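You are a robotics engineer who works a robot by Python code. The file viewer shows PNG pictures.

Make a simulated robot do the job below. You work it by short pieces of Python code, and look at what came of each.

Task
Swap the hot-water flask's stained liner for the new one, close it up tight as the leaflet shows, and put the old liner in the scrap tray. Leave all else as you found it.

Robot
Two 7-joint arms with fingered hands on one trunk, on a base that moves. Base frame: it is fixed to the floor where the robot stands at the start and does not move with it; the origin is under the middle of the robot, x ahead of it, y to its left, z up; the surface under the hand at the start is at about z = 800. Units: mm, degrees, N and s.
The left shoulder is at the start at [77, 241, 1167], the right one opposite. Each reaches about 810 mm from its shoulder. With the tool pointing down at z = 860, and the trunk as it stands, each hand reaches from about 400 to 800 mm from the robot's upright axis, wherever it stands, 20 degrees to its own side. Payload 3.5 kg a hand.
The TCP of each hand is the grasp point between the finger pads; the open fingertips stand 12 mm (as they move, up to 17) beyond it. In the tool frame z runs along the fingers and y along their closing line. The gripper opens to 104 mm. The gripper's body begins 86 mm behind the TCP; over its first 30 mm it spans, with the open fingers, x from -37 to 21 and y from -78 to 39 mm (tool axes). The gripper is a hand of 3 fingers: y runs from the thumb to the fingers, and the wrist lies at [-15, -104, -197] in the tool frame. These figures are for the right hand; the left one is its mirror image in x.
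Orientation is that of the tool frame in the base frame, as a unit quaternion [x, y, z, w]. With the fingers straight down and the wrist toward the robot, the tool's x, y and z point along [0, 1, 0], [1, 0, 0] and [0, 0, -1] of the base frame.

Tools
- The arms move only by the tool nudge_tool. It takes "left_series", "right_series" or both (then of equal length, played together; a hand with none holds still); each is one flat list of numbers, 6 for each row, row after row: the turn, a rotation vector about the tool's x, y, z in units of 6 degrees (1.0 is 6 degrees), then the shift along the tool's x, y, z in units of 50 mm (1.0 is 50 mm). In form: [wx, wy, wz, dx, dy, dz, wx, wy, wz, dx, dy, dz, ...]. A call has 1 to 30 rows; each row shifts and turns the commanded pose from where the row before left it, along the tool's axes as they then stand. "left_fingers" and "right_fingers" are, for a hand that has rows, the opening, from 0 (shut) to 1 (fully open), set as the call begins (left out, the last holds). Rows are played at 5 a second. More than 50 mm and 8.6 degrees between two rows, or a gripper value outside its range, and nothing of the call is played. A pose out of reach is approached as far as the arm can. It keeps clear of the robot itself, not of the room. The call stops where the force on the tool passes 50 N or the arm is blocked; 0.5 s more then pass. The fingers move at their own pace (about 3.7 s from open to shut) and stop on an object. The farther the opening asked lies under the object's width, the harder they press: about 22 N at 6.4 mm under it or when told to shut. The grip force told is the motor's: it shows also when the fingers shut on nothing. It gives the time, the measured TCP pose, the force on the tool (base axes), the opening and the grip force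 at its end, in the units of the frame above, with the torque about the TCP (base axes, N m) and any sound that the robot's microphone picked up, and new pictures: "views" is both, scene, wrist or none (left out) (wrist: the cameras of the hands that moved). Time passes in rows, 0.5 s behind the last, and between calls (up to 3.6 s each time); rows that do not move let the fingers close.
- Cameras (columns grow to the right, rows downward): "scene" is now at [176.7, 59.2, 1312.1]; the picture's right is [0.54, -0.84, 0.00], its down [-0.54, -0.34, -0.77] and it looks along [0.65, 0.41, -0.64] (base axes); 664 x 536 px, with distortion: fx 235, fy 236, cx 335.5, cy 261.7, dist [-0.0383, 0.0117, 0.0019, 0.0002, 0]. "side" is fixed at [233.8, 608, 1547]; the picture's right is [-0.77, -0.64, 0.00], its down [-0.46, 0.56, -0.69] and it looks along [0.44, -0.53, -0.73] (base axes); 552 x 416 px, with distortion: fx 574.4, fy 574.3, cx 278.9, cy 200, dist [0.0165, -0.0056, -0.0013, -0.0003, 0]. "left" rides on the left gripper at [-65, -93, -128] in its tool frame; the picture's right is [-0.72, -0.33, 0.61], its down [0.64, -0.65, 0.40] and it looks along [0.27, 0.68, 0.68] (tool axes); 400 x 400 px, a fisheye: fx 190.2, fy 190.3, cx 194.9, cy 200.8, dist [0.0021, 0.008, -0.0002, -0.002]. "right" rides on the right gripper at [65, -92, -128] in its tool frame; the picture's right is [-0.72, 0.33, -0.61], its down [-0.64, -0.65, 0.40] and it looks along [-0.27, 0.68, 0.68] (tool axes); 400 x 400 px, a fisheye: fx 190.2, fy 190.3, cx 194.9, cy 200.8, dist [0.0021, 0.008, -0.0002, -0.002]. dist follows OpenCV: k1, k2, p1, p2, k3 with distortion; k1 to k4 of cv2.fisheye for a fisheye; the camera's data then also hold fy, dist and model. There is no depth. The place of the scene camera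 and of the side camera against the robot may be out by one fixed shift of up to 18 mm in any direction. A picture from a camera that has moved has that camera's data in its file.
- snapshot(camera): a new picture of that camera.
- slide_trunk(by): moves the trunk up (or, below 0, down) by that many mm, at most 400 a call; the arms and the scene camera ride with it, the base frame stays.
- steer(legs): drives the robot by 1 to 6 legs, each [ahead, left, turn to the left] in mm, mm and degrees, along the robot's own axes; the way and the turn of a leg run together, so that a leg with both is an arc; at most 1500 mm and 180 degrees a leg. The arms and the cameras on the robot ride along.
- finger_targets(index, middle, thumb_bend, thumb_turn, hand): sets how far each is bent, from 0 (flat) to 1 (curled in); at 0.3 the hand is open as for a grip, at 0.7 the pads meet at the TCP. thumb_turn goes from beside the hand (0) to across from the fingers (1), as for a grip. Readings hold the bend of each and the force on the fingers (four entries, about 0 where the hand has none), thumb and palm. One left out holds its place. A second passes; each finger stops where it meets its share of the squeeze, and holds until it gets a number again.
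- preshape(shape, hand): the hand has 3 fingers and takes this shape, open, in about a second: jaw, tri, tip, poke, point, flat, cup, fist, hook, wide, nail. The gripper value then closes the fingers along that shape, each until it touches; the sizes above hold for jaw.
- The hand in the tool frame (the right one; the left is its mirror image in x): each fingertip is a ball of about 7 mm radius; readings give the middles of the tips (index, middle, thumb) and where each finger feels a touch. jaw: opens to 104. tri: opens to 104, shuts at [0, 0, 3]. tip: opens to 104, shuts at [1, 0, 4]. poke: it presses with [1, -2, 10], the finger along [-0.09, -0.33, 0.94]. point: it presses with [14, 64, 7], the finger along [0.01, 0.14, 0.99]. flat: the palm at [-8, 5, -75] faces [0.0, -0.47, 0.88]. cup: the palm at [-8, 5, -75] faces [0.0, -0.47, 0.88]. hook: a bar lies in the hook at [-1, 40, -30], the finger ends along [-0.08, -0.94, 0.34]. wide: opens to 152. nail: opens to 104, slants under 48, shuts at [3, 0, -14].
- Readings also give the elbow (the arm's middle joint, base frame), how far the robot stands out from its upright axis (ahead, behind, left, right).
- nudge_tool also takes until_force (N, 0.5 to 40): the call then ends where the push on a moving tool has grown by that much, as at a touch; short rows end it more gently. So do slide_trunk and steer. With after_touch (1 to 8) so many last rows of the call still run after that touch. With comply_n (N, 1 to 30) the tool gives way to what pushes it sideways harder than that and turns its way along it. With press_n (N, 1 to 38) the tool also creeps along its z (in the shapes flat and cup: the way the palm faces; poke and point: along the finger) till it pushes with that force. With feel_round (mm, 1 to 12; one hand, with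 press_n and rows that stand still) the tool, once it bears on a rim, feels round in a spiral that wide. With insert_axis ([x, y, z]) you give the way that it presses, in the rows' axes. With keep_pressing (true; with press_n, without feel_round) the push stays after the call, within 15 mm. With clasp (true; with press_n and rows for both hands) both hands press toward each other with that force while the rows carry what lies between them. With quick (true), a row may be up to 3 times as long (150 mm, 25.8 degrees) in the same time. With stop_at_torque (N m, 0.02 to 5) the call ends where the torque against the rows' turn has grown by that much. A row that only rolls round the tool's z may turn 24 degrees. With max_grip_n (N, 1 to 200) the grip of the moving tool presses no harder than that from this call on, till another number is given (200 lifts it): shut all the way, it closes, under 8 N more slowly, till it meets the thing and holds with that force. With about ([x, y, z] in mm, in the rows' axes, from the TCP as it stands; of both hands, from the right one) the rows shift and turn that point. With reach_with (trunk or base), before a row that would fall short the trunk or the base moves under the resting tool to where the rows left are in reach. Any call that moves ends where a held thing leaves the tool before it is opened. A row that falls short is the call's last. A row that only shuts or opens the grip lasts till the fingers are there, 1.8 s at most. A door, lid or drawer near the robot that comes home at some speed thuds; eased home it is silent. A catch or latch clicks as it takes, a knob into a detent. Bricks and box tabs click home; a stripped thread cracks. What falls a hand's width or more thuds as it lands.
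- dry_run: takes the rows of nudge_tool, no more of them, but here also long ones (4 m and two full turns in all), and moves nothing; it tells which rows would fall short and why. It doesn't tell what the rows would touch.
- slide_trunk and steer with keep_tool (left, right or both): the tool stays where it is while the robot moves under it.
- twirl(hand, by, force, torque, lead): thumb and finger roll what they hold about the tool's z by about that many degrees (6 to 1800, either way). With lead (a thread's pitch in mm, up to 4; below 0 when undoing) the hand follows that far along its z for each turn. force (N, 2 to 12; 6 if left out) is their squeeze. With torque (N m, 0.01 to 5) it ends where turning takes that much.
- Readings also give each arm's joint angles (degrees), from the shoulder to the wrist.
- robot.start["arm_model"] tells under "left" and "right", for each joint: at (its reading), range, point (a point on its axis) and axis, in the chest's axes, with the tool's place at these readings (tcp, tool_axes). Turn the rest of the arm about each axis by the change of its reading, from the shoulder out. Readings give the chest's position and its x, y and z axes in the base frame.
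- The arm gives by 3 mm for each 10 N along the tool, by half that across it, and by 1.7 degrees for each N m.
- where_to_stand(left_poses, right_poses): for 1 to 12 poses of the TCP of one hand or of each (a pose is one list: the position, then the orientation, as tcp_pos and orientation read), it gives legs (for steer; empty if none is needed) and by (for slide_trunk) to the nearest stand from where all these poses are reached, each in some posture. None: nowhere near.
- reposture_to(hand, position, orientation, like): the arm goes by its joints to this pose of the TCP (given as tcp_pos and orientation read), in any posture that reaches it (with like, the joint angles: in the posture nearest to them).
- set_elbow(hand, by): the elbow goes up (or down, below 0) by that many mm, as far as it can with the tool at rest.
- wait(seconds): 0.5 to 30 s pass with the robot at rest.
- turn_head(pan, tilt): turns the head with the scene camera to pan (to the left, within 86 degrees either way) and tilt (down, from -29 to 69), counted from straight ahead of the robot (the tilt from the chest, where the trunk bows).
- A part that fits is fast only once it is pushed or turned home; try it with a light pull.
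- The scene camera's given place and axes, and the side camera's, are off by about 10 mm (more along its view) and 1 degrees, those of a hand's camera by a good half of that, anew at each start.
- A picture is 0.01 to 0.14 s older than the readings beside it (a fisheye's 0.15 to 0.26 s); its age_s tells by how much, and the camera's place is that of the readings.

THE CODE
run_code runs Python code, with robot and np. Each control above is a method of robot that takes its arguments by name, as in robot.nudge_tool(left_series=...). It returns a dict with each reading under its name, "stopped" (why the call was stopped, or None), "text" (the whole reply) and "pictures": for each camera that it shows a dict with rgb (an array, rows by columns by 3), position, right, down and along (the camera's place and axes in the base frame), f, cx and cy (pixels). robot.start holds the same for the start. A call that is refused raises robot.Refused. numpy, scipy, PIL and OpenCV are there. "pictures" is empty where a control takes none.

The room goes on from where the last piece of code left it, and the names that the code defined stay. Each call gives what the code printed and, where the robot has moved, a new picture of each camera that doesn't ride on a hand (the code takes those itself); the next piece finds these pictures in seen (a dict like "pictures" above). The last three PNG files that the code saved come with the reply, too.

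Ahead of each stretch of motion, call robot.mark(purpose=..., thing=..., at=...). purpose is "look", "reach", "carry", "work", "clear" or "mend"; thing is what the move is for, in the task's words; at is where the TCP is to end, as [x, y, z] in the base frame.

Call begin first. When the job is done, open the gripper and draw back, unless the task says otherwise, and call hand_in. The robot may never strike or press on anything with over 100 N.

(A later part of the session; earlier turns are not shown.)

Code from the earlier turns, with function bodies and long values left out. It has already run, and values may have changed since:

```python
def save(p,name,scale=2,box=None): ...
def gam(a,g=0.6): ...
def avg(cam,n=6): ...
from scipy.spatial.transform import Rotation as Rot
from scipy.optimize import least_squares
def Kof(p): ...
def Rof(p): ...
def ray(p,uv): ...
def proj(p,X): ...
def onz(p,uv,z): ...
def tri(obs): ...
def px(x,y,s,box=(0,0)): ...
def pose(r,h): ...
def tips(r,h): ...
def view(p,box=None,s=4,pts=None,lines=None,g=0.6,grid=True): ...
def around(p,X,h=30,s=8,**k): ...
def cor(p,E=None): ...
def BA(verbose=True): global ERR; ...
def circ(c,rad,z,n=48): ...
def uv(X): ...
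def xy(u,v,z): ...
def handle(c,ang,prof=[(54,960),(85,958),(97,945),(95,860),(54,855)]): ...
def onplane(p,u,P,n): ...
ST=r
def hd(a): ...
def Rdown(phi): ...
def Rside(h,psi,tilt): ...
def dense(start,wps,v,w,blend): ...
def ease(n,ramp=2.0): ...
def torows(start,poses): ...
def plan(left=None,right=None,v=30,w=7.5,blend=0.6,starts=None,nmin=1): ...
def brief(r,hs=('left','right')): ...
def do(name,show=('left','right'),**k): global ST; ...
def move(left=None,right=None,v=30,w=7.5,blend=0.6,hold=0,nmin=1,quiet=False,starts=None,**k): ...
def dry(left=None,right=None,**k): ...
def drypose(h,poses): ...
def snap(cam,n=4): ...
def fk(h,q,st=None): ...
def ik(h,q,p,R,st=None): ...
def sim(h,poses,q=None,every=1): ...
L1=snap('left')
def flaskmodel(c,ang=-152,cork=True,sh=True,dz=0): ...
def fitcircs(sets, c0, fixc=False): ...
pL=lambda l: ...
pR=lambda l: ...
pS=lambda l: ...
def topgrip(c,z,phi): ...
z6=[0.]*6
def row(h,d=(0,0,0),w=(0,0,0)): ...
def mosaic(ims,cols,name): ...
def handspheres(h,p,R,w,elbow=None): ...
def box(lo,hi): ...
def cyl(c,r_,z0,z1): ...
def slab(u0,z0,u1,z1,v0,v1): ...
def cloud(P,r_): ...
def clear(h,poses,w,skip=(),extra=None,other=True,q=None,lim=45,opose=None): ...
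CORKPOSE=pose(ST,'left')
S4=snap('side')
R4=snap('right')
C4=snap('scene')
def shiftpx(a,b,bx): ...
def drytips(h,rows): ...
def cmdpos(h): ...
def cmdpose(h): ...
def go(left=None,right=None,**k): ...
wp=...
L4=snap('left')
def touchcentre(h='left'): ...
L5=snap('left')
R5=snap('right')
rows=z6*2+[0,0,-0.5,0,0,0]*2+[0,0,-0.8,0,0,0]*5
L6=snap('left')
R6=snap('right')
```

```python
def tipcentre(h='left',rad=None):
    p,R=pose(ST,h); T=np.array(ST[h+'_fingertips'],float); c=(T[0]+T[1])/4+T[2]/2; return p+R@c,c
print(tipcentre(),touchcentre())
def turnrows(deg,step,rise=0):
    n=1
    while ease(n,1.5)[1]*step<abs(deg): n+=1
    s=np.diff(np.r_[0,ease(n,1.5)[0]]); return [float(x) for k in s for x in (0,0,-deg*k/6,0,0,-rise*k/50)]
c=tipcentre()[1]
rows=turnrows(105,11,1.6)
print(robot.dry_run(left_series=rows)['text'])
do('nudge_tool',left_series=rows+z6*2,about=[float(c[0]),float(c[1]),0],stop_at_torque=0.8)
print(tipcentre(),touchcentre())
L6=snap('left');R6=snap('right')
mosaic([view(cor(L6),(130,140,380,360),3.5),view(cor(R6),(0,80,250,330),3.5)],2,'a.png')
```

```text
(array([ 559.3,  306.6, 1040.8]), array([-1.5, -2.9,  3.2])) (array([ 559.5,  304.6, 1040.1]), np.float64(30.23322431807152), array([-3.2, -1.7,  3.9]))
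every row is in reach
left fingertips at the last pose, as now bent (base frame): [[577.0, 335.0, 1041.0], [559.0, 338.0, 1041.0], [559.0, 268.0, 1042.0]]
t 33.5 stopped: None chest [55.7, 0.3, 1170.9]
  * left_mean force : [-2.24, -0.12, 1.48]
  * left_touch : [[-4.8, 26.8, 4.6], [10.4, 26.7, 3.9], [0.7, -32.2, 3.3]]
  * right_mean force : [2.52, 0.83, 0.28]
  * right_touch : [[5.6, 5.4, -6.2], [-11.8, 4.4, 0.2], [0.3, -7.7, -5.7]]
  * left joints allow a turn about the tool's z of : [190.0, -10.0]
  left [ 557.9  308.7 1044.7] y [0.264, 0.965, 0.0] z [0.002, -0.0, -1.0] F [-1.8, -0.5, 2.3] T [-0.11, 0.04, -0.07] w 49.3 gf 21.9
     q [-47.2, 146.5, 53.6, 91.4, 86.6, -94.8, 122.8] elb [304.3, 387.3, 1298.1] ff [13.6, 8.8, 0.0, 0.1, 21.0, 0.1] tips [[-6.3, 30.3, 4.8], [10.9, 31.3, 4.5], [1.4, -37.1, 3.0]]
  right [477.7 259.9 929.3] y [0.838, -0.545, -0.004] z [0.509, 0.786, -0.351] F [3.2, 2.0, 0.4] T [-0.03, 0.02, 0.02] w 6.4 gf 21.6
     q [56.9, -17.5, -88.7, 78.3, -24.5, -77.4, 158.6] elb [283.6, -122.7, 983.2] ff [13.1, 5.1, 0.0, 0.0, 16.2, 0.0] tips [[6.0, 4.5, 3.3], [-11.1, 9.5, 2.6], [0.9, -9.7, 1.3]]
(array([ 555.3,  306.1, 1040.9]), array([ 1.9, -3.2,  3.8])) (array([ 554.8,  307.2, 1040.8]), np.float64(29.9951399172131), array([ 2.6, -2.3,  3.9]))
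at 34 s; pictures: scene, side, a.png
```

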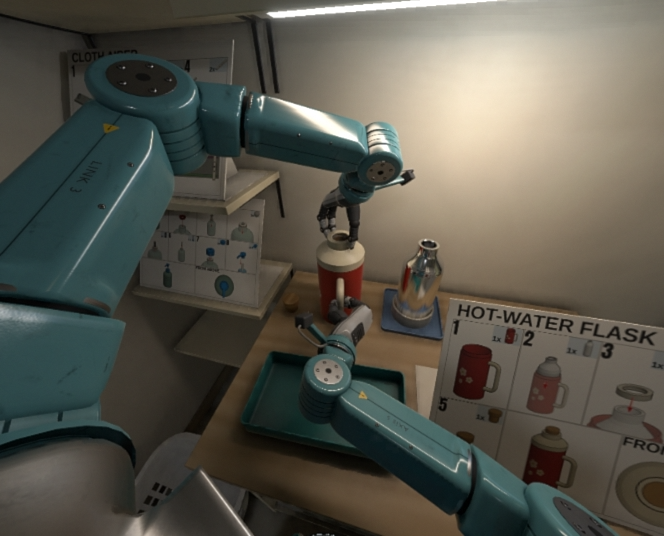

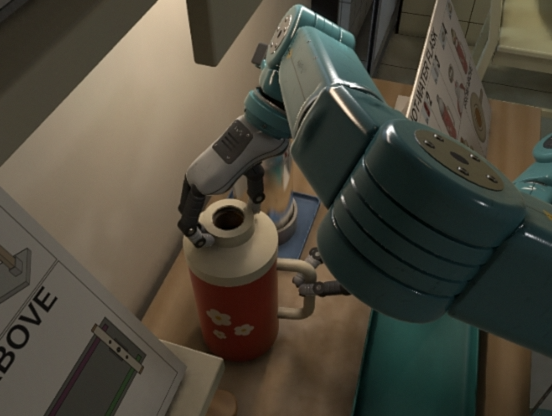

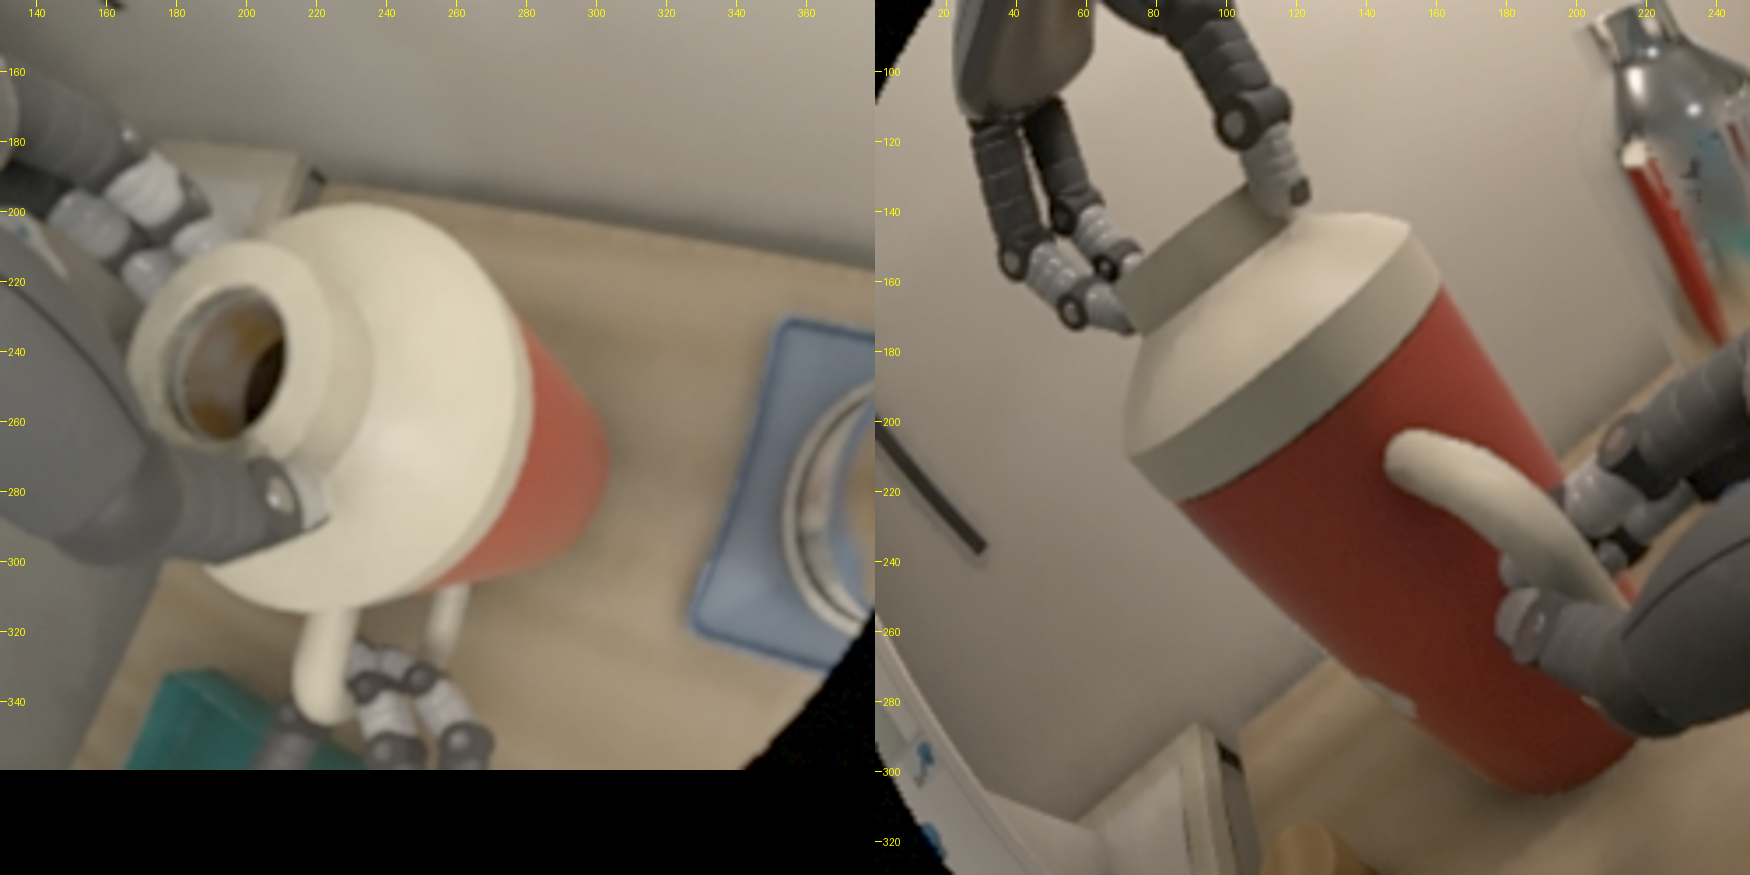

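```python
from scipy.ndimage import map_coordinates, gaussian_filter
from scipy.optimize import minimize
def edgefit(items,x0,model,rng=3.0,it=4,verbose=True):
    # items: list of (pic,key); model(x,key,pic)-> (points Nx3 along a curve)
    x=np.array(x0,float); ims={id(p):gaussian_filter(gam(p['rgb']).astype(float),(0.6,0.6,0)) for p,_ in items}; cs={id(p):cor(p) for p,_ in items}
    for k in range(it):
        obs=[]
        for p,key in items:
            q=proj(cs[id(p)],model(x,key,p)); t=np.gradient(q,axis=0); t/=np.linalg.norm(t,axis=1)[:,None]; n=np.c_[t[:,1],-t[:,0]]
            s=np.arange(-rng,rng+.01,.2); P=q[:,None,:]+n[:,None,:]*s[None,:,None]
            I=np.stack([map_coordinates(ims[id(p)][...,c],[P[...,1],P[...,0]],order=3) for c in range(3)],-1)
            G=np.linalg.norm(np.gradient(I,axis=1),axis=2); j=G.argmax(1); ok=(j>1)&(j<len(s)-2)&(G.max(1)>0.8)
            obs.append((p,key,q+n*s[j][:,None],n,ok))
        f=lambda y: np.concatenate([(((proj(cs[id(p)],model(y,key,p))-e)*n).sum(1))[ok] for p,key,e,n,ok in obs]+[(y-x0)*0.03])
        s_=least_squares(f,x,loss='cauchy',f_scale=0.5); x=s_.x; rng=max(1.6,rng*0.7)
    if verbose: print('fit',x.round(2).tolist(),'med',np.median(np.abs(s_.fun)).round(2),'n',len(s_.fun))
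    return x
def arc(c,rad,z,p,a0,a1,n=30):
    d=np.array(p['position'][:2])-c[:2]; b=np.arctan2(d[1],d[0]); t=b+np.radians(np.linspace(a0,a1,n)); return np.stack([c[0]+rad*np.cos(t),c[1]+rad*np.sin(t),np.full(n,z)],1)
def sil(c,rad,z0,z1,p,sg,n=20):
    d=np.array(p['position'][:2])-c[:2]; t=np.arctan2(d[1],d[0])+sg*np.arccos(rad/np.linalg.norm(d)); return np.stack([np.full(n,c[0]+rad*np.cos(t)),np.full(n,c[1]+rad*np.sin(t)),np.linspace(z0,z1,n)],1)
def fmodel(x,key,p):
    c=x[:2];dz=x[2]
    if key=='low': return arc(c,58,991+dz,p,-65,65)
    if key=='rim': return arc(c,58,1009+dz,p,-65,65)
    if key=='l': return sil(c,55.5,900,980,p,-1)
    if key=='r': return sil(c,55.5,900,980,p,1)
def fitflask(S,R,C,x0): return edgefit([(S,'low'),(S,'rim'),(S,'l'),(R,'low'),(R,'rim'),(R,'l'),(R,'r'),(C,'low'),(C,'l'),(C,'r')],x0,fmodel)
xa=fitflask(S4,R4,C4,[562.5,305,0])
S6=snap('side');C6=snap('scene')
xb=fitflask(S6,R6,C6,[555.5,306.5,1])
mosaic([view(cor(p),b,5,lines=[fmodel(x,k,p) for k in('low','rim','l','r')]) for p,b,x in[(S4,(170,190,330,350),xa),(R4,(60,110,220,270),xa),(S6,(170,190,330,350),xb),(R6,(60,110,220,270),xb)]],2,'a.png')
```

```text
fit [562.71, 305.45, -0.26] med 0.22 n 244
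fit [556.43, 307.61, 1.44] med 0.2 n 244
at 34 s; pictures: a.png
```

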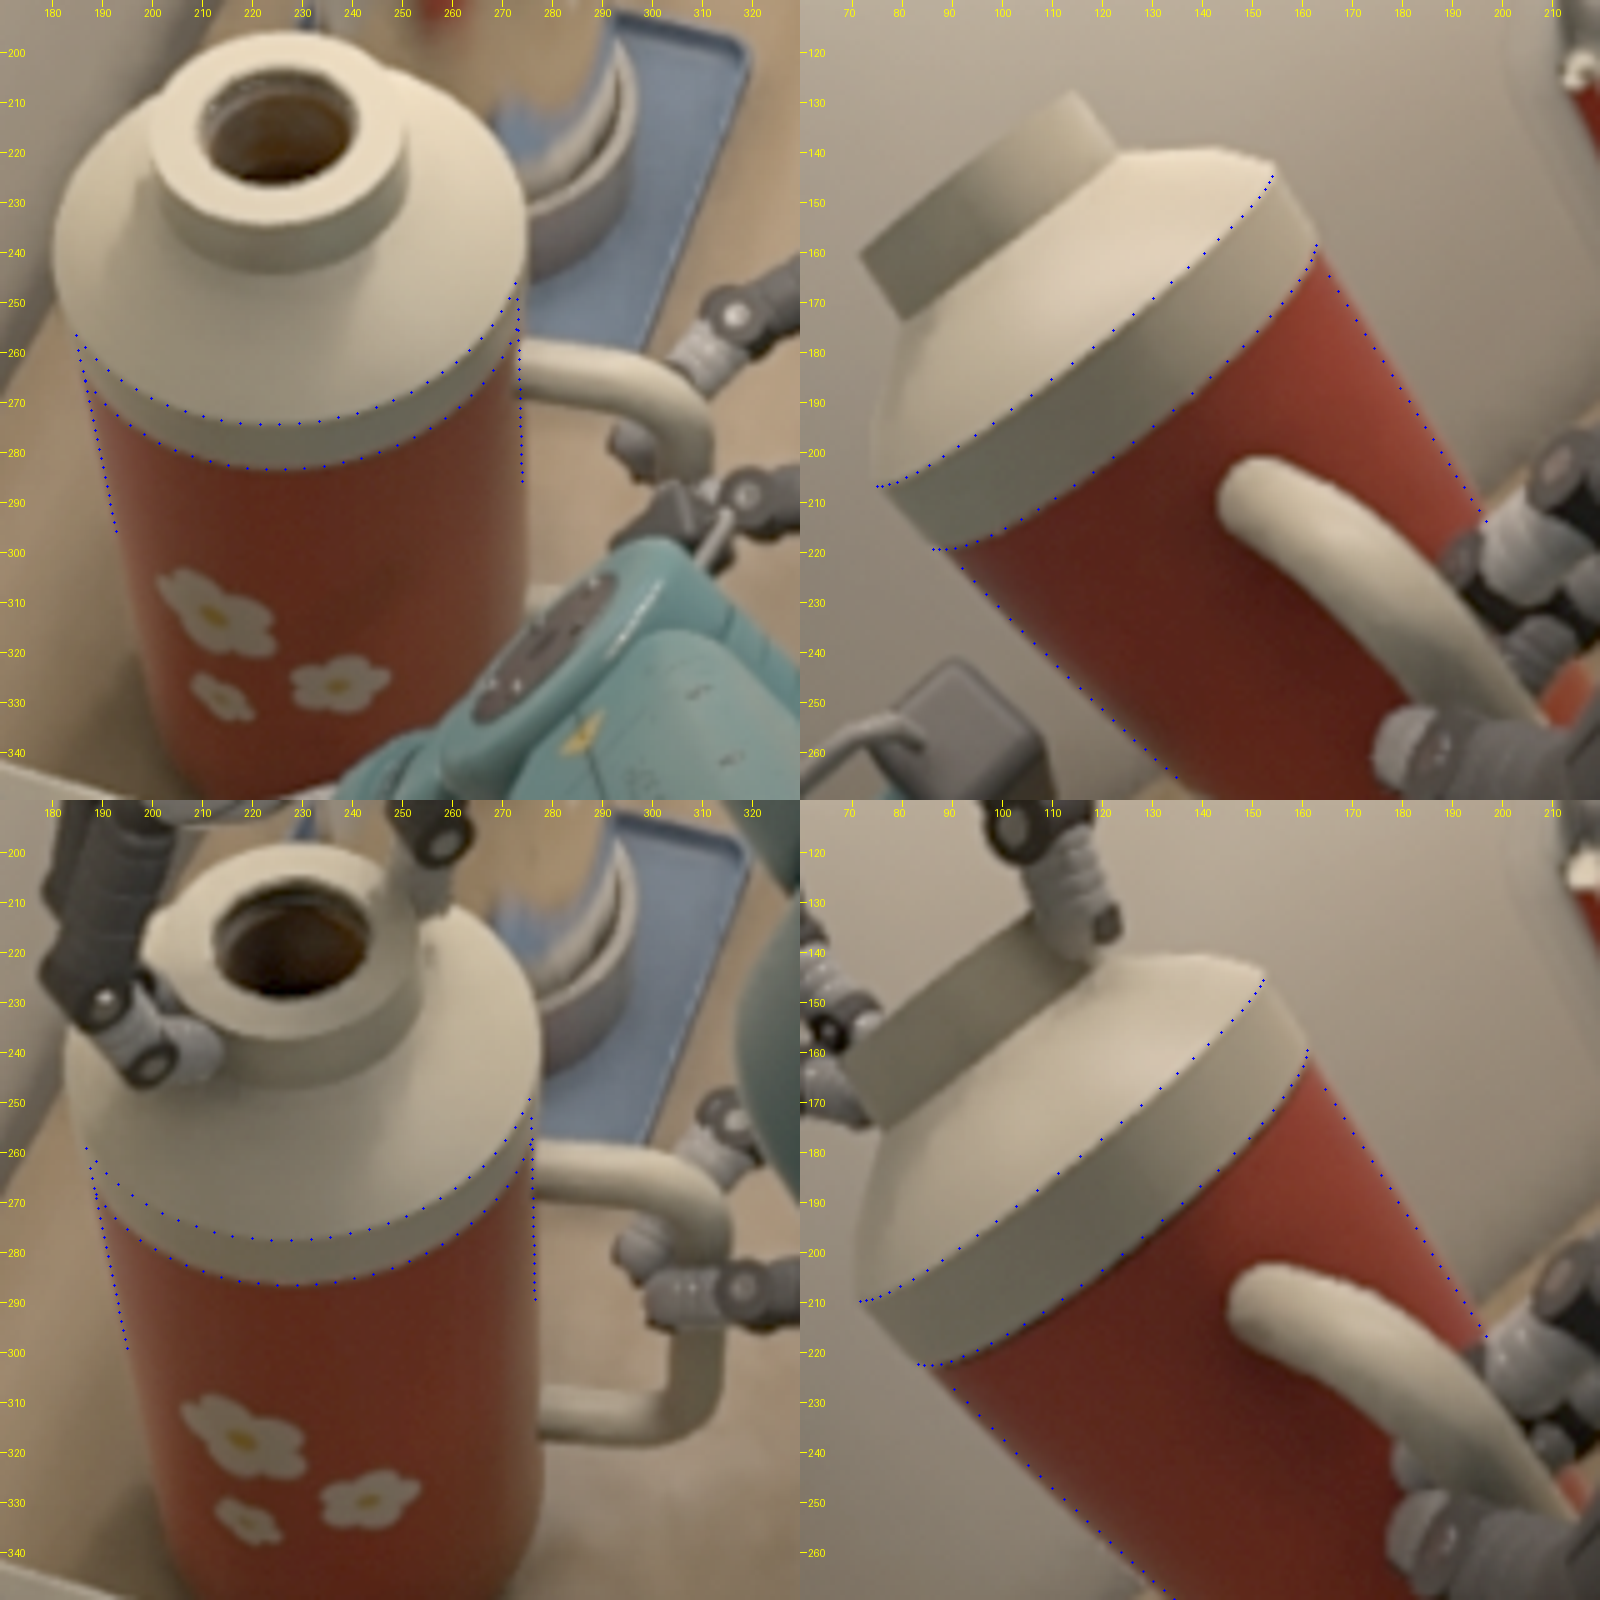

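```python
do('nudge_tool',left_series=row('left',(0,0,1.3))*2+z6*3,until_force=6)
def look3():
    global Sx,Rx,Cx,Lx
    Sx=snap('side');Rx=snap('right');Cx=snap('scene');Lx=snap('left')
look3(); xb=fitflask(Sx,Rx,Cx,xb); print(tipcentre())
mosaic([view(cor(Sx),(170,190,330,380),4.5),view(cor(Rx),(40,100,250,320),4)],2,'a.png')
```

```text
t 34.7 stopped: None chest [55.9, 0.3, 1170.8]
  * left_mean force : [-2.57, -0.52, -2.58]
  * left_touch : [[-4.6, 26.8, 3.5], [9.1, 26.9, 3.6], [1.4, -31.7, 2.8]]
  * right_mean force : [3.2, 0.83, 0.55]
  * right_touch : [[6.2, 6.3, -7.2], [-12.0, 4.7, 0.3], [0.2, -8.3, -6.5]]
  * left joints allow a turn about the tool's z of : [190.0, -10.0]
  left [ 558.1  308.6 1045.2] y [0.266, 0.964, -0.002] z [-0.002, -0.002, -1.0] F [-2.5, -0.9, -2.2] T [-0.05, 0.0, -0.06] w 49.4 gf 21.8
     q [-47.1, 146.6, 53.6, 91.2, 86.8, -94.8, 122.5] elb [303.2, 386.2, 1301.3] ff [13.4, 8.4, 0.0, 0.1, 20.9, 0.0] tips [[-6.3, 30.3, 4.8], [10.9, 31.3, 4.5], [0.5, -37.0, 2.6]]
  right [478.  260.  929.5] y [0.838, -0.545, -0.004] z [0.509, 0.786, -0.351] F [3.8, 1.5, 0.8] T [0.02, -0.01, -0.03] w 6.3 gf 21.9
     q [56.9, -17.5, -88.7, 78.4, -24.4, -77.4, 158.6] elb [283.6, -122.7, 983.2] ff [13.4, 5.0, 0.0, 0.0, 16.1, 0.0] tips [[6.0, 4.5, 3.3], [-11.1, 9.5, 2.6], [0.7, -8.6, 1.0]]
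fit [556.83, 307.38, 1.63] med 0.21 n 240
(array([ 555.9,  306. , 1041.6]), array([ 1.4, -3.1,  3.6]))
at 35 s; pictures: scene, side, a.png
```

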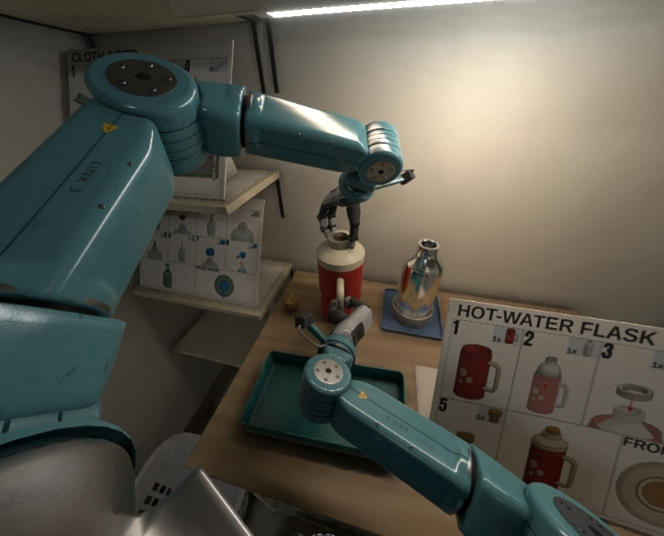

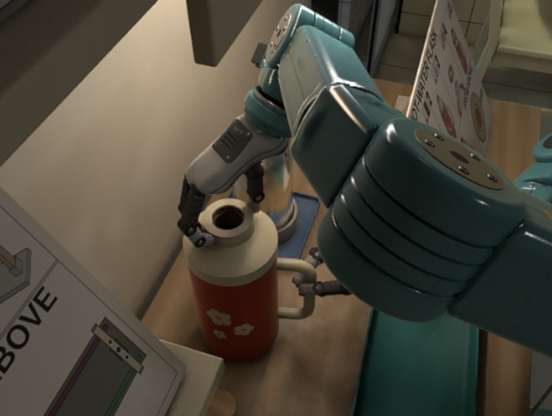

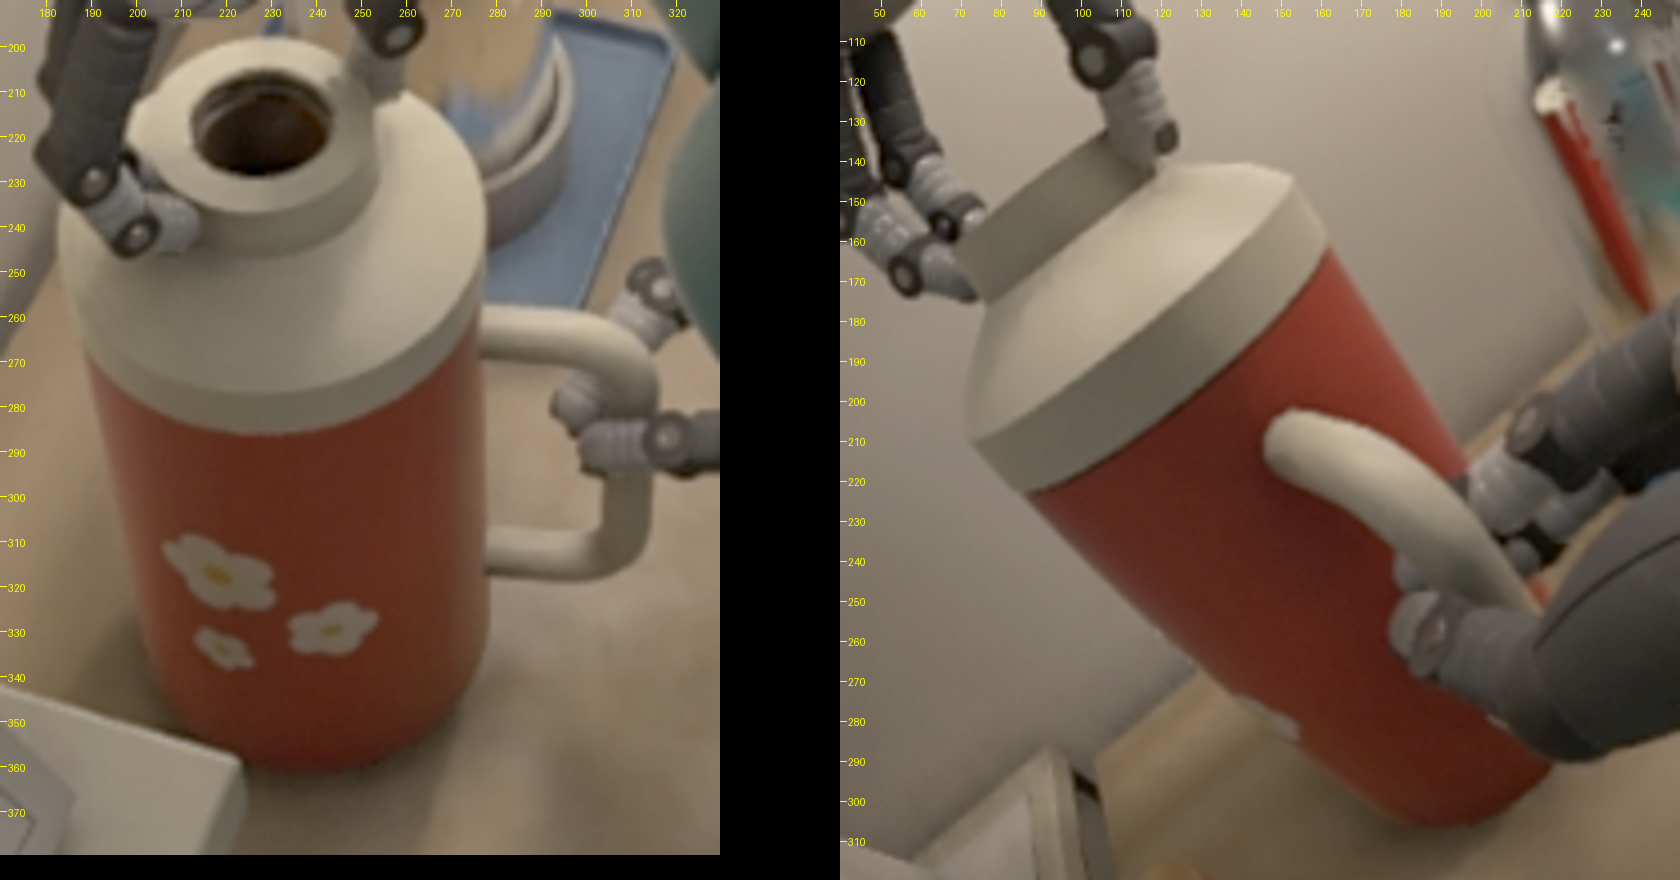

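```python
def arcposes(h,c,z,phi1,step=14,off=(1.4,-1.2)):
    p0,R0_=cmdpose(h); phi0=np.degrees(np.arctan2(R0_[1,1],R0_[0,1])); o=np.array([*off,0.])
    n=1
    while ease(n,1.5)[1]*step<abs(phi1-phi0): n+=1
    c0=p0+R0_@o; c1=np.array([c[0],c[1],z]); P=[]
    for s in ease(n,1.5)[0]:
        R=Rdown(phi0+(phi1-phi0)*s); P.append((c0+(c1-c0)*s-R@o,R))
    return torows((p0,R0_),P)
TURNED=135
do('nudge_tool',show=None,left_series=z6,left_fingers=0.73)
look3(); xb=fitflask(Sx,Rx,Cx,xb)
rows=arcposes('left',xb[:2]+np.array([-0.8,-0.5]),1043.5+xb[2],-60)
print(robot.dry_run(left_series=rows)['text'])
do('nudge_tool',left_series=rows)
look3(); print(tipcentre())
def fitRC(x0): return edgefit([(Rx,'low'),(Rx,'rim'),(Rx,'l'),(Rx,'r'),(Cx,'low'),(Cx,'l'),(Cx,'r')],x0,fmodel)
xb=fitRC(xb)
mosaic([view(cor(Lx),(130,140,380,360),3.5),view(cor(Rx),(40,100,250,320),4)],2,'a.png')
```

```text
fit [555.12, 306.55, 1.33] med 0.21 n 241
every row is in reach
left fingertips at the last pose, as now bent (base frame): [[570.0, 262.0, 1041.0], [586.0, 272.0, 1041.0], [530.0, 345.0, 1042.0]]
t 39.2 stopped: None chest [57.2, 0.7, 1169.5]
  * right_touch : [[7.2, 6.0, -19.3], None, [0.0, -4.2, -6.3]]
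  * left joints allow a turn about the tool's z of : [50.0, -150.0]
  left [ 554.9  304.8 1044.8] y [0.499, -0.867, 0.004] z [0.001, -0.004, -1.0] F [-0.7, -0.5, 0.3] T [0.03, 0.01, 0.02] w 75.9 gf 0.1
     q [-53.4, 122.7, 63.3, 82.7, 130.2, -60.7, -45.3] elb [247.1, 483.3, 1240.2] ff [0.0, 0.1, 0.1, 0.0, 0.0, 0.0] tips [[-6.3, 44.0, 4.0], [11.8, 44.9, 4.0], [0.5, -46.3, 2.6]]
  right [477.5 260.  929.5] y [0.838, -0.546, -0.009] z [0.509, 0.787, -0.349] F [1.2, 0.5, 0.4] T [0.03, 0.15, 0.01] w 0.1 gf 22.1
     q [56.9, -17.5, -88.6, 78.8, -24.3, -77.6, 158.4] elb [283.7, -123.9, 980.2] ff [14.4, 0.0, 0.0, 0.0, 19.2, 0.0] tips [[6.1, 2.0, 3.9], [-10.0, 1.0, 0.9], [-0.6, -6.3, 1.7]]
(array([ 555.9,  306.4, 1041.5]), array([ 1.6, -0.9,  3.3]))
code29:22: RuntimeWarning: invalid value encountered in arccos
  d=np.array(p['position'][:2])-c[:2]; t=np.arctan2(d[1],d[0])+sg*np.arccos(rad/np.linalg.norm(d)); return np.stack([np.full(n,c[0]+rad*np.cos(t)),np.full(n,c[1]+rad*np.sin(t)),np.linspace(z0,z1,n)],1)
fit [547.39, 302.62, 1.95] med 0.2 n 168
at 39 s; pictures: scene, side, a.png
```

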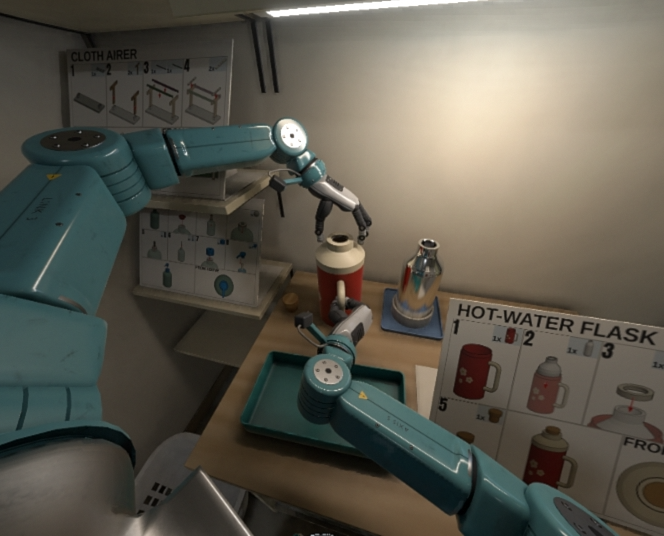

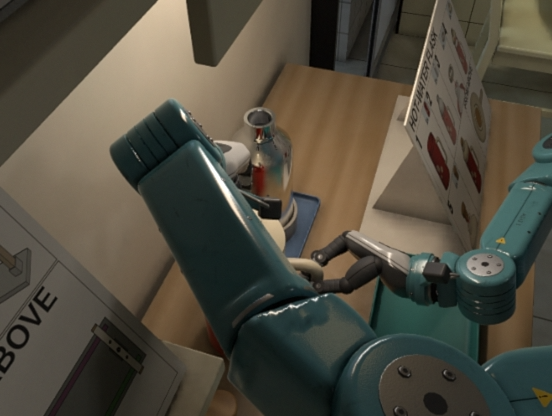

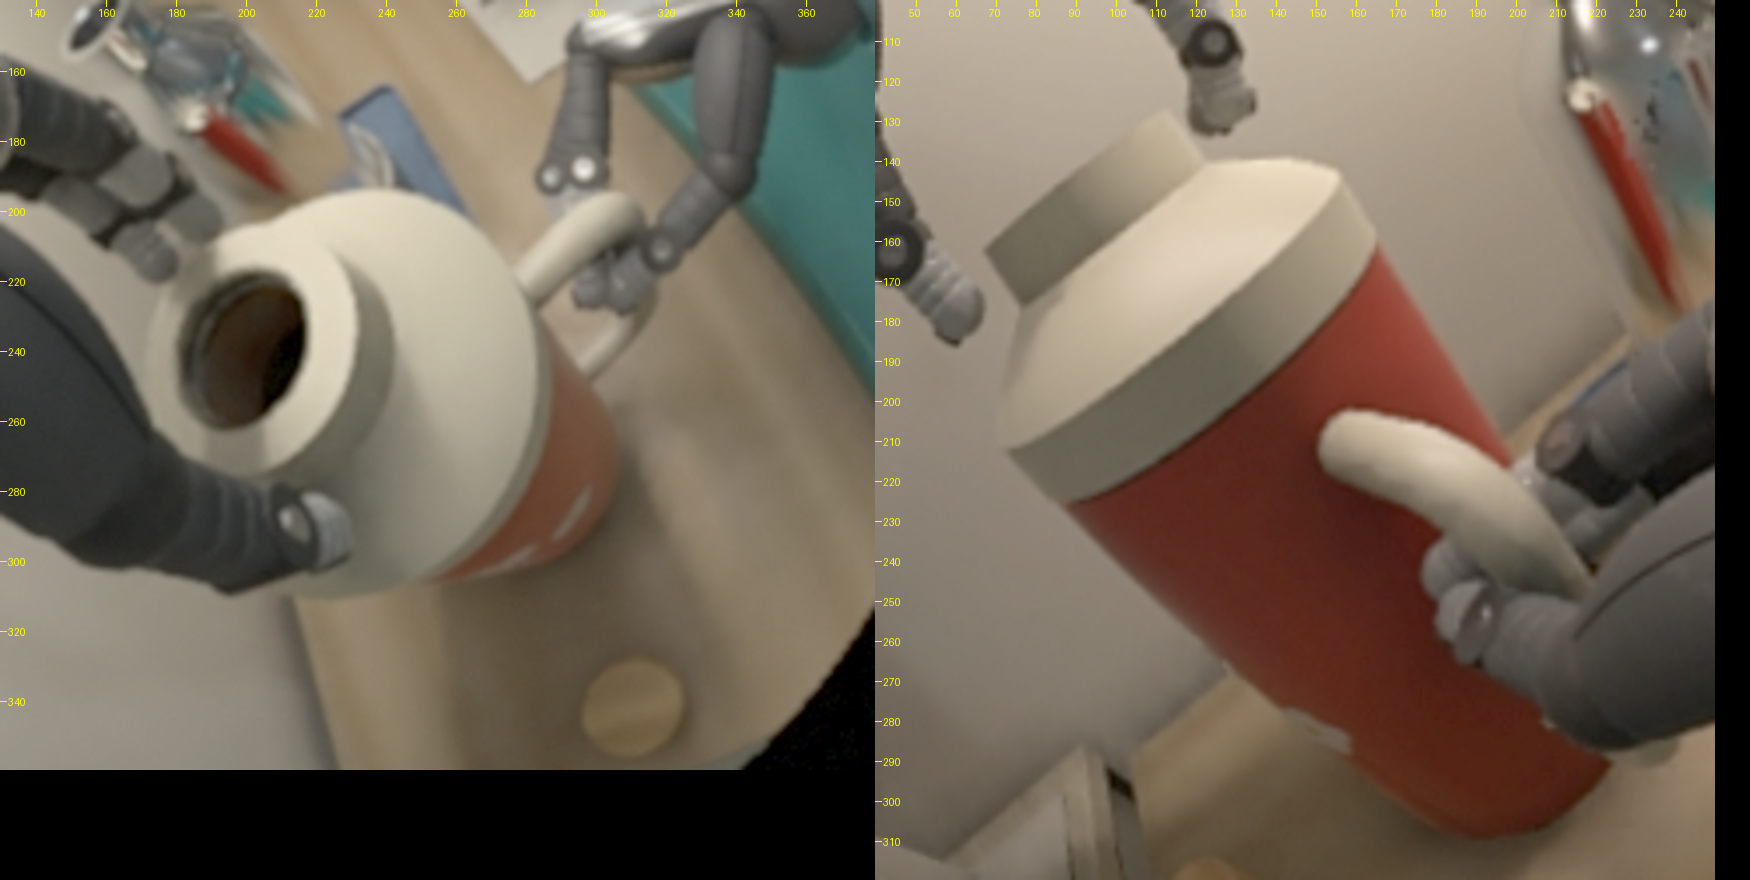

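```python
def lean(P,x):
    # x[3:5]: lean in mm per 200 mm of height; x[:2] is the axis at z=1000
    t=np.array([x[3],x[4]])/200.; o=np.array([x[0],x[1],1000.]); return o+Rot.from_rotvec([-t[1],t[0],0]).apply(P-o)
def fmodel2(x,key,p):
    c=x[:2];dz=x[2]
    P={'low':lambda:arc(c,58,991+dz,p,-65,65),'rim':lambda:arc(c,58,1009+dz,p,-65,65),'l':lambda:sil(c,55.5,830,980,p,-1,30),'r':lambda:sil(c,55.5,830,980,p,1,30),
       'bot':lambda:arc(c,55,804,p,-70,10),'top':lambda:arc(c,30,1048+dz,p,-70,70),'hole':lambda:arc(c,19,1048+dz,p,-170,170,40),'rimfar':lambda:arc(c,58,1009+dz,p,-100,100)}[key]()
    return lean(P,x)
a0=edgefit([(R4,k) for k in('low','rim','l','r','bot','top')]+[(C4,k) for k in('low','l','r','hole')],[562.7,305.4,0,0,0],fmodel2)
a1=edgefit([(Rx,k) for k in('low','rim','l','r','bot','top')]+[(Cx,k) for k in('low','l','r','hole')]+[(Lx,'hole'),(Lx,'rimfar')],list(xb)+[0,0],fmodel2)
mosaic([view(cor(Lx),(130,140,380,360),3.5,lines=[fmodel2(a1,k,Lx) for k in('hole','rimfar','bot')]),view(cor(Rx),(40,100,250,320),4,lines=[fmodel2(a1,k,Rx) for k in('low','rim','l','r','bot','top')])],2,'a.png')
```

```text
fit [561.7, 305.13, -0.06, 0.17, -0.09] med 0.2 n 296
fit [548.09, 302.93, 1.68, 0.16, 0.23] med 0.21 n 320
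at 39 s; pictures: a.png
```

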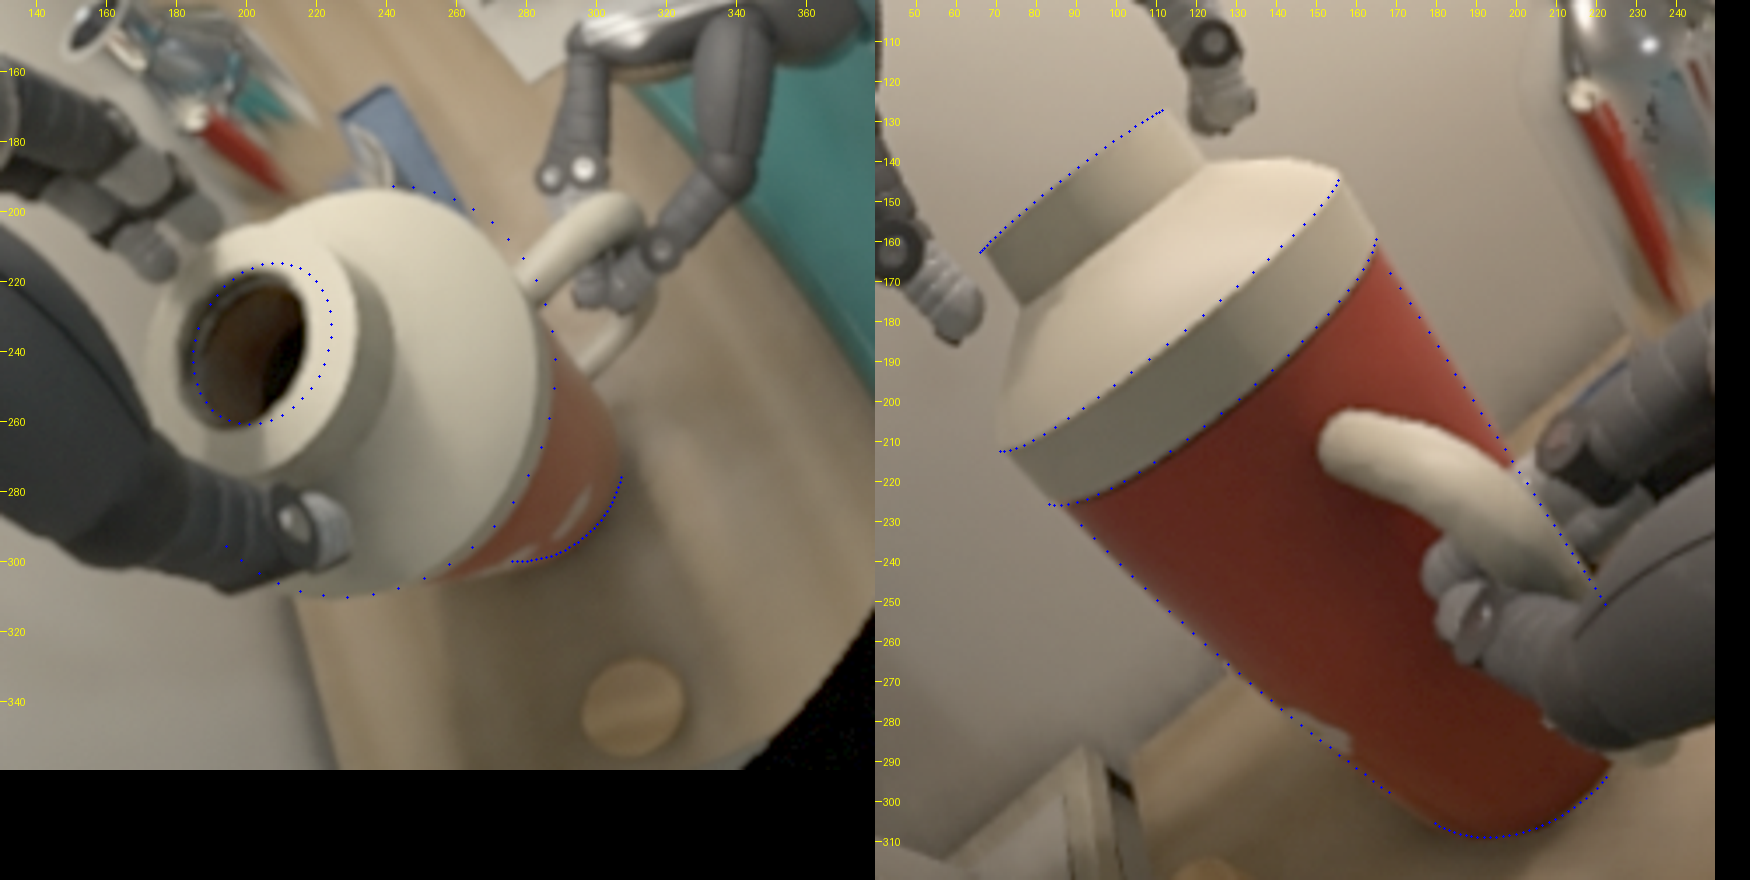

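```python
Lx1=Lx
sets=[(L4,[562.2,305.3,0,0,0]),(L5,[562.2,305.3,0,0,0]),(L6,[555.8,306.9,1.6,0,0]),(Lx,list(a1))]
mosaic([view(cor(p),(150,170,320,330),5,lines=[fmodel2(np.array(x),k,p) for k in('hole','rimfar','bot')],pts=tips(p['st'],'left')) for p,x in sets],2,'a.png')
for p,_ in sets+[(L1,0)]:
    P,R=pose(p['st'],'left'); print(R.T@(p['position']-P),(R.T@Rof(p).T).T.round(3).tolist())
```

```text
[ -65.2  -91.5 -129.2] [[-0.719, -0.327, 0.613], [0.641, -0.652, 0.405], [0.267, 0.684, 0.679]]
[ -65.6  -92.3 -128.6] [[-0.718, -0.327, 0.614], [0.642, -0.653, 0.403], [0.269, 0.683, 0.679]]
[ -66.1  -92.7 -128.7] [[-0.719, -0.328, 0.613], [0.642, -0.652, 0.403], [0.268, 0.684, 0.679]]
[ -64.9  -90.3 -130.3] [[-0.719, -0.328, 0.613], [0.641, -0.653, 0.403], [0.268, 0.683, 0.679]]
[ -68.5  -91.2 -128.7] [[-0.72, -0.327, 0.612], [0.64, -0.654, 0.404], [0.268, 0.683, 0.68]]
at 39 s; pictures: a.png
```

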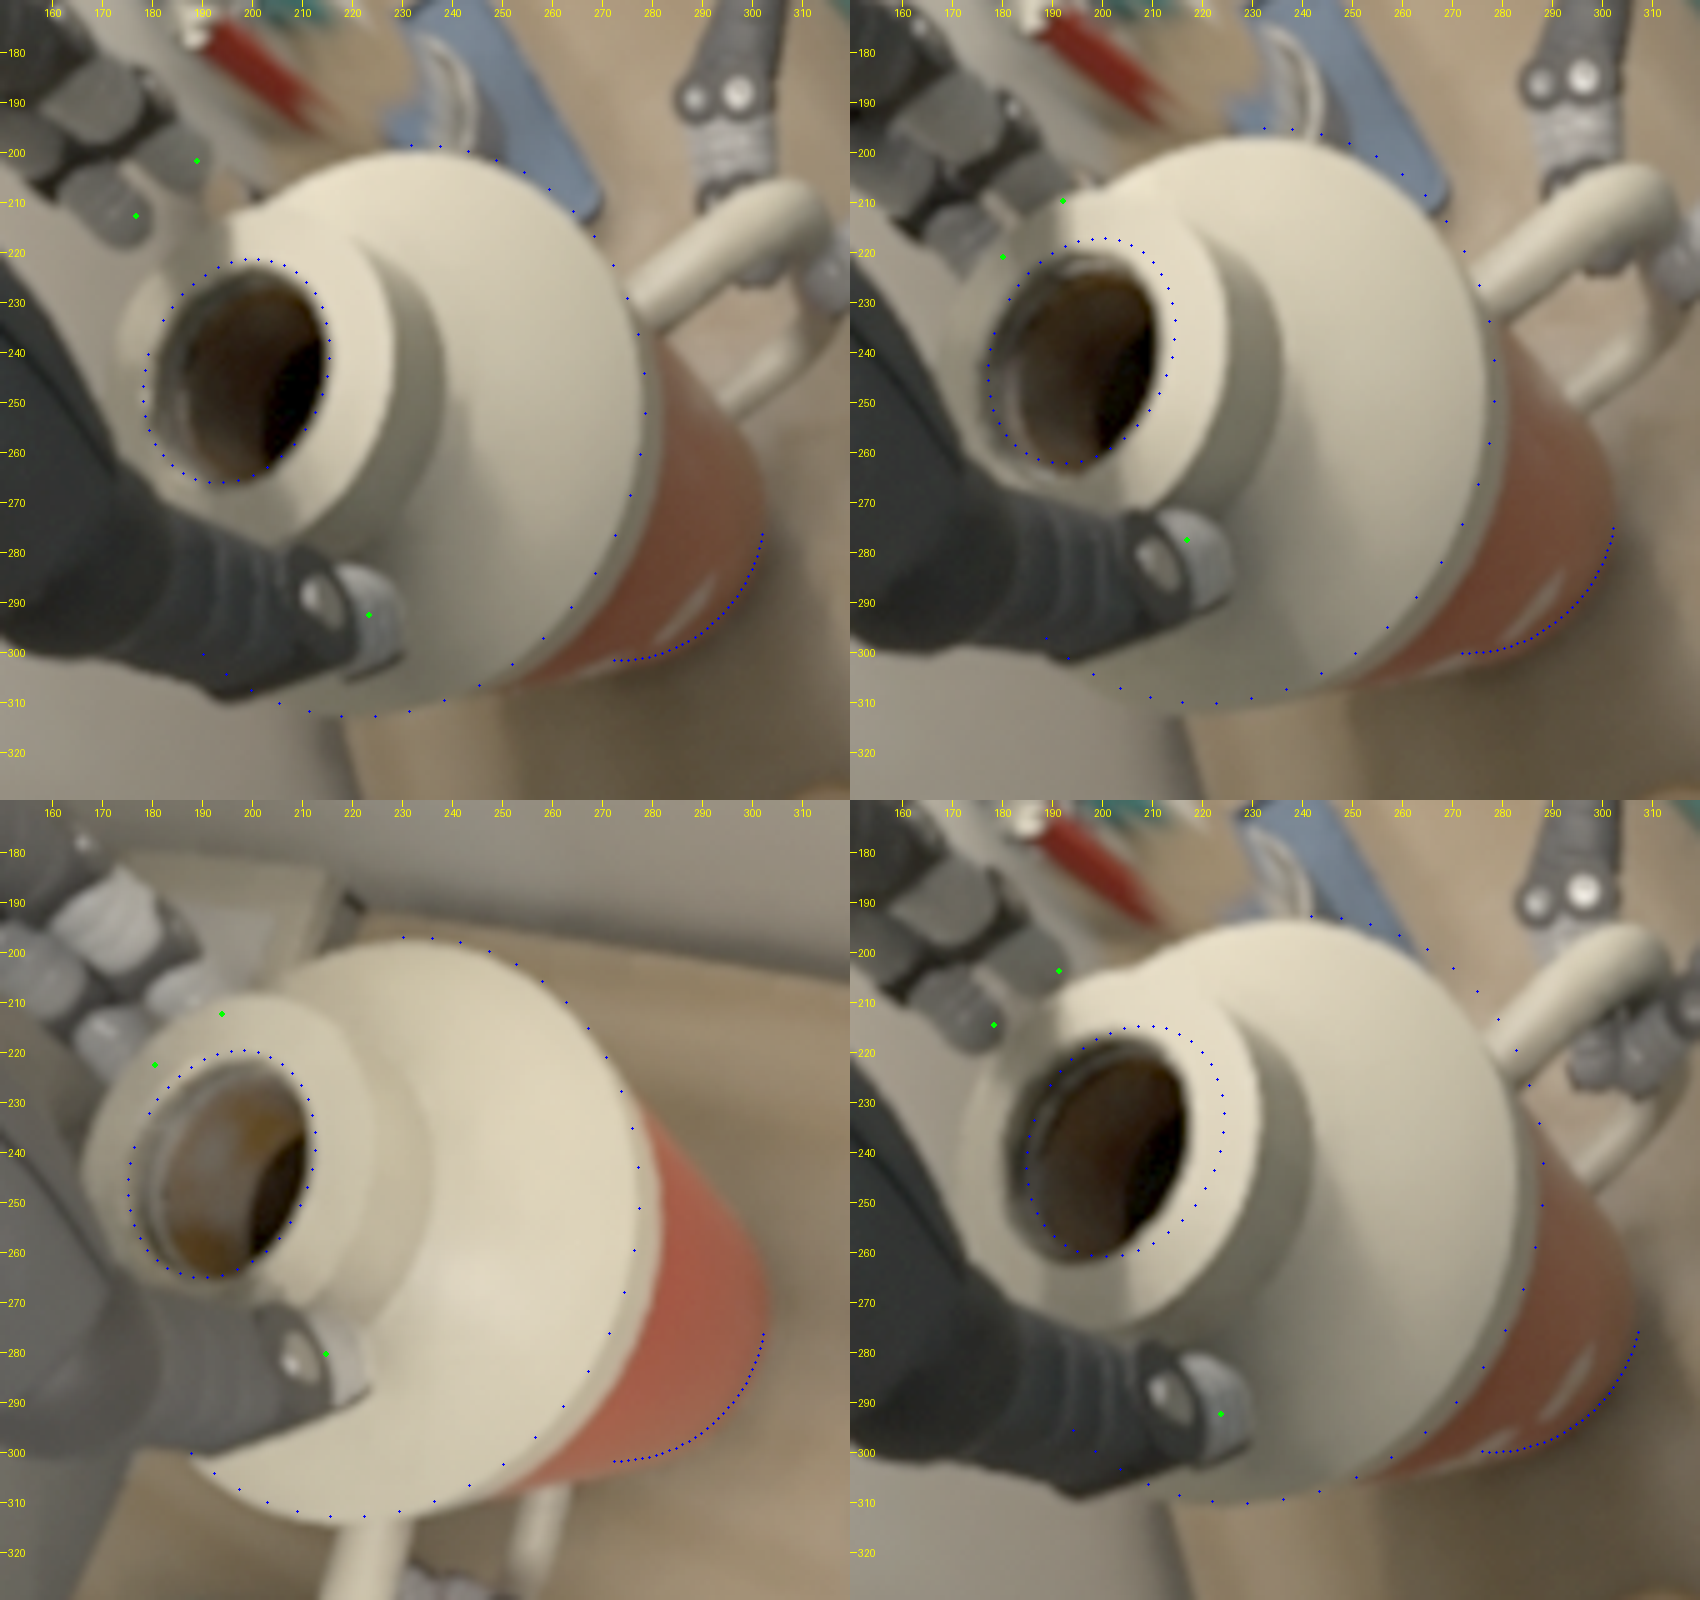

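```python
CAMOFF={'left':np.array([-65.4,-92.4,-128.2]),'right':np.array([65.,-92.2,-128.2])}
def snap(cam,n=4):
    p=avg(cam,n); p['cam']=cam; p['st']=ST
    if cam in CAMOFF:
        P,R=pose(ST,cam); c=cmdpos(cam); wgt=0.5 if np.linalg.norm(ST[cam+'_ft_force'])<4 and np.linalg.norm(c-P)<4 else 0
        p['position']=(1-wgt)*(p['position']+P+R@CAMOFF[cam])/2+wgt*(c+R@CAMOFF[cam])
    return p
def gripat(c,z,phi,off=(1.4,-1.5)):
    R=Rdown(phi); return (np.array([c[0],c[1],z])-R@np.array([*off,0.]),R)
robot.mark(purpose="work",thing="flask's shoulder",at=[549,303,1045])
s,_=plan(left=[gripat((549.5,303.6),1045,-60)],starts={'left':cmdpose('left')},v=5)
do('nudge_tool',left_series=s['left_series']+z6*4,left_fingers=0)
print(tipcentre(),touchcentre())
```

```text
t 41.5 stopped: None chest [57.2, 0.8, 1169.4]
  * left_mean force : [-0.13, 0.02, 0.11]
  * left_touch : [[-4.5, 27.6, 3.6], [11.2, 26.9, 4.1], [1.1, -32.5, 3.0]]
  * right_mean force : [0.18, 0.47, 0.67]
  * right_touch : [[7.1, 6.1, -19.3], None, [-0.5, -5.3, -7.2]]
  * left joints allow a turn about the tool's z of : [60.0, -150.0]
  left [ 549.   301.4 1044.1] y [0.499, -0.867, 0.003] z [-0.001, -0.004, -1.0] F [-0.8, 0.2, -0.1] T [-0.02, 0.04, -0.05] w 49.3 gf 22.7
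     q [-52.9, 122.1, 63.0, 84.4, 129.6, -60.3, -44.1] elb [243.4, 484.1, 1239.9] ff [13.9, 8.1, 0.1, 0.0, 21.8, 0.0] tips [[-5.6, 31.7, 4.7], [10.8, 32.4, 3.9], [-0.3, -36.2, 3.5]]
  right [477.4 260.  929.6] y [0.838, -0.546, -0.005] z [0.51, 0.786, -0.348] F [0.2, 0.7, 1.0] T [0.04, 0.08, 0.01] w 0.0 gf 21.5
     q [57.0, -17.4, -88.6, 78.8, -24.3, -77.7, 158.4] elb [283.7, -123.9, 980.2] ff [15.2, 0.0, 0.0, 0.1, 21.0, 0.1] tips [[5.7, 2.7, 4.6], [-11.3, 1.2, 0.6], [-0.1, -5.5, 1.0]]
(array([ 549. ,  303.8, 1040.2]), array([ 1.2, -2.1,  3.9])) (array([ 549.7,  304.2, 1040.5]), np.float64(30.4131821642869), array([ 2. , -2.1,  3.6]))
at 42 s; pictures: scene, side
```

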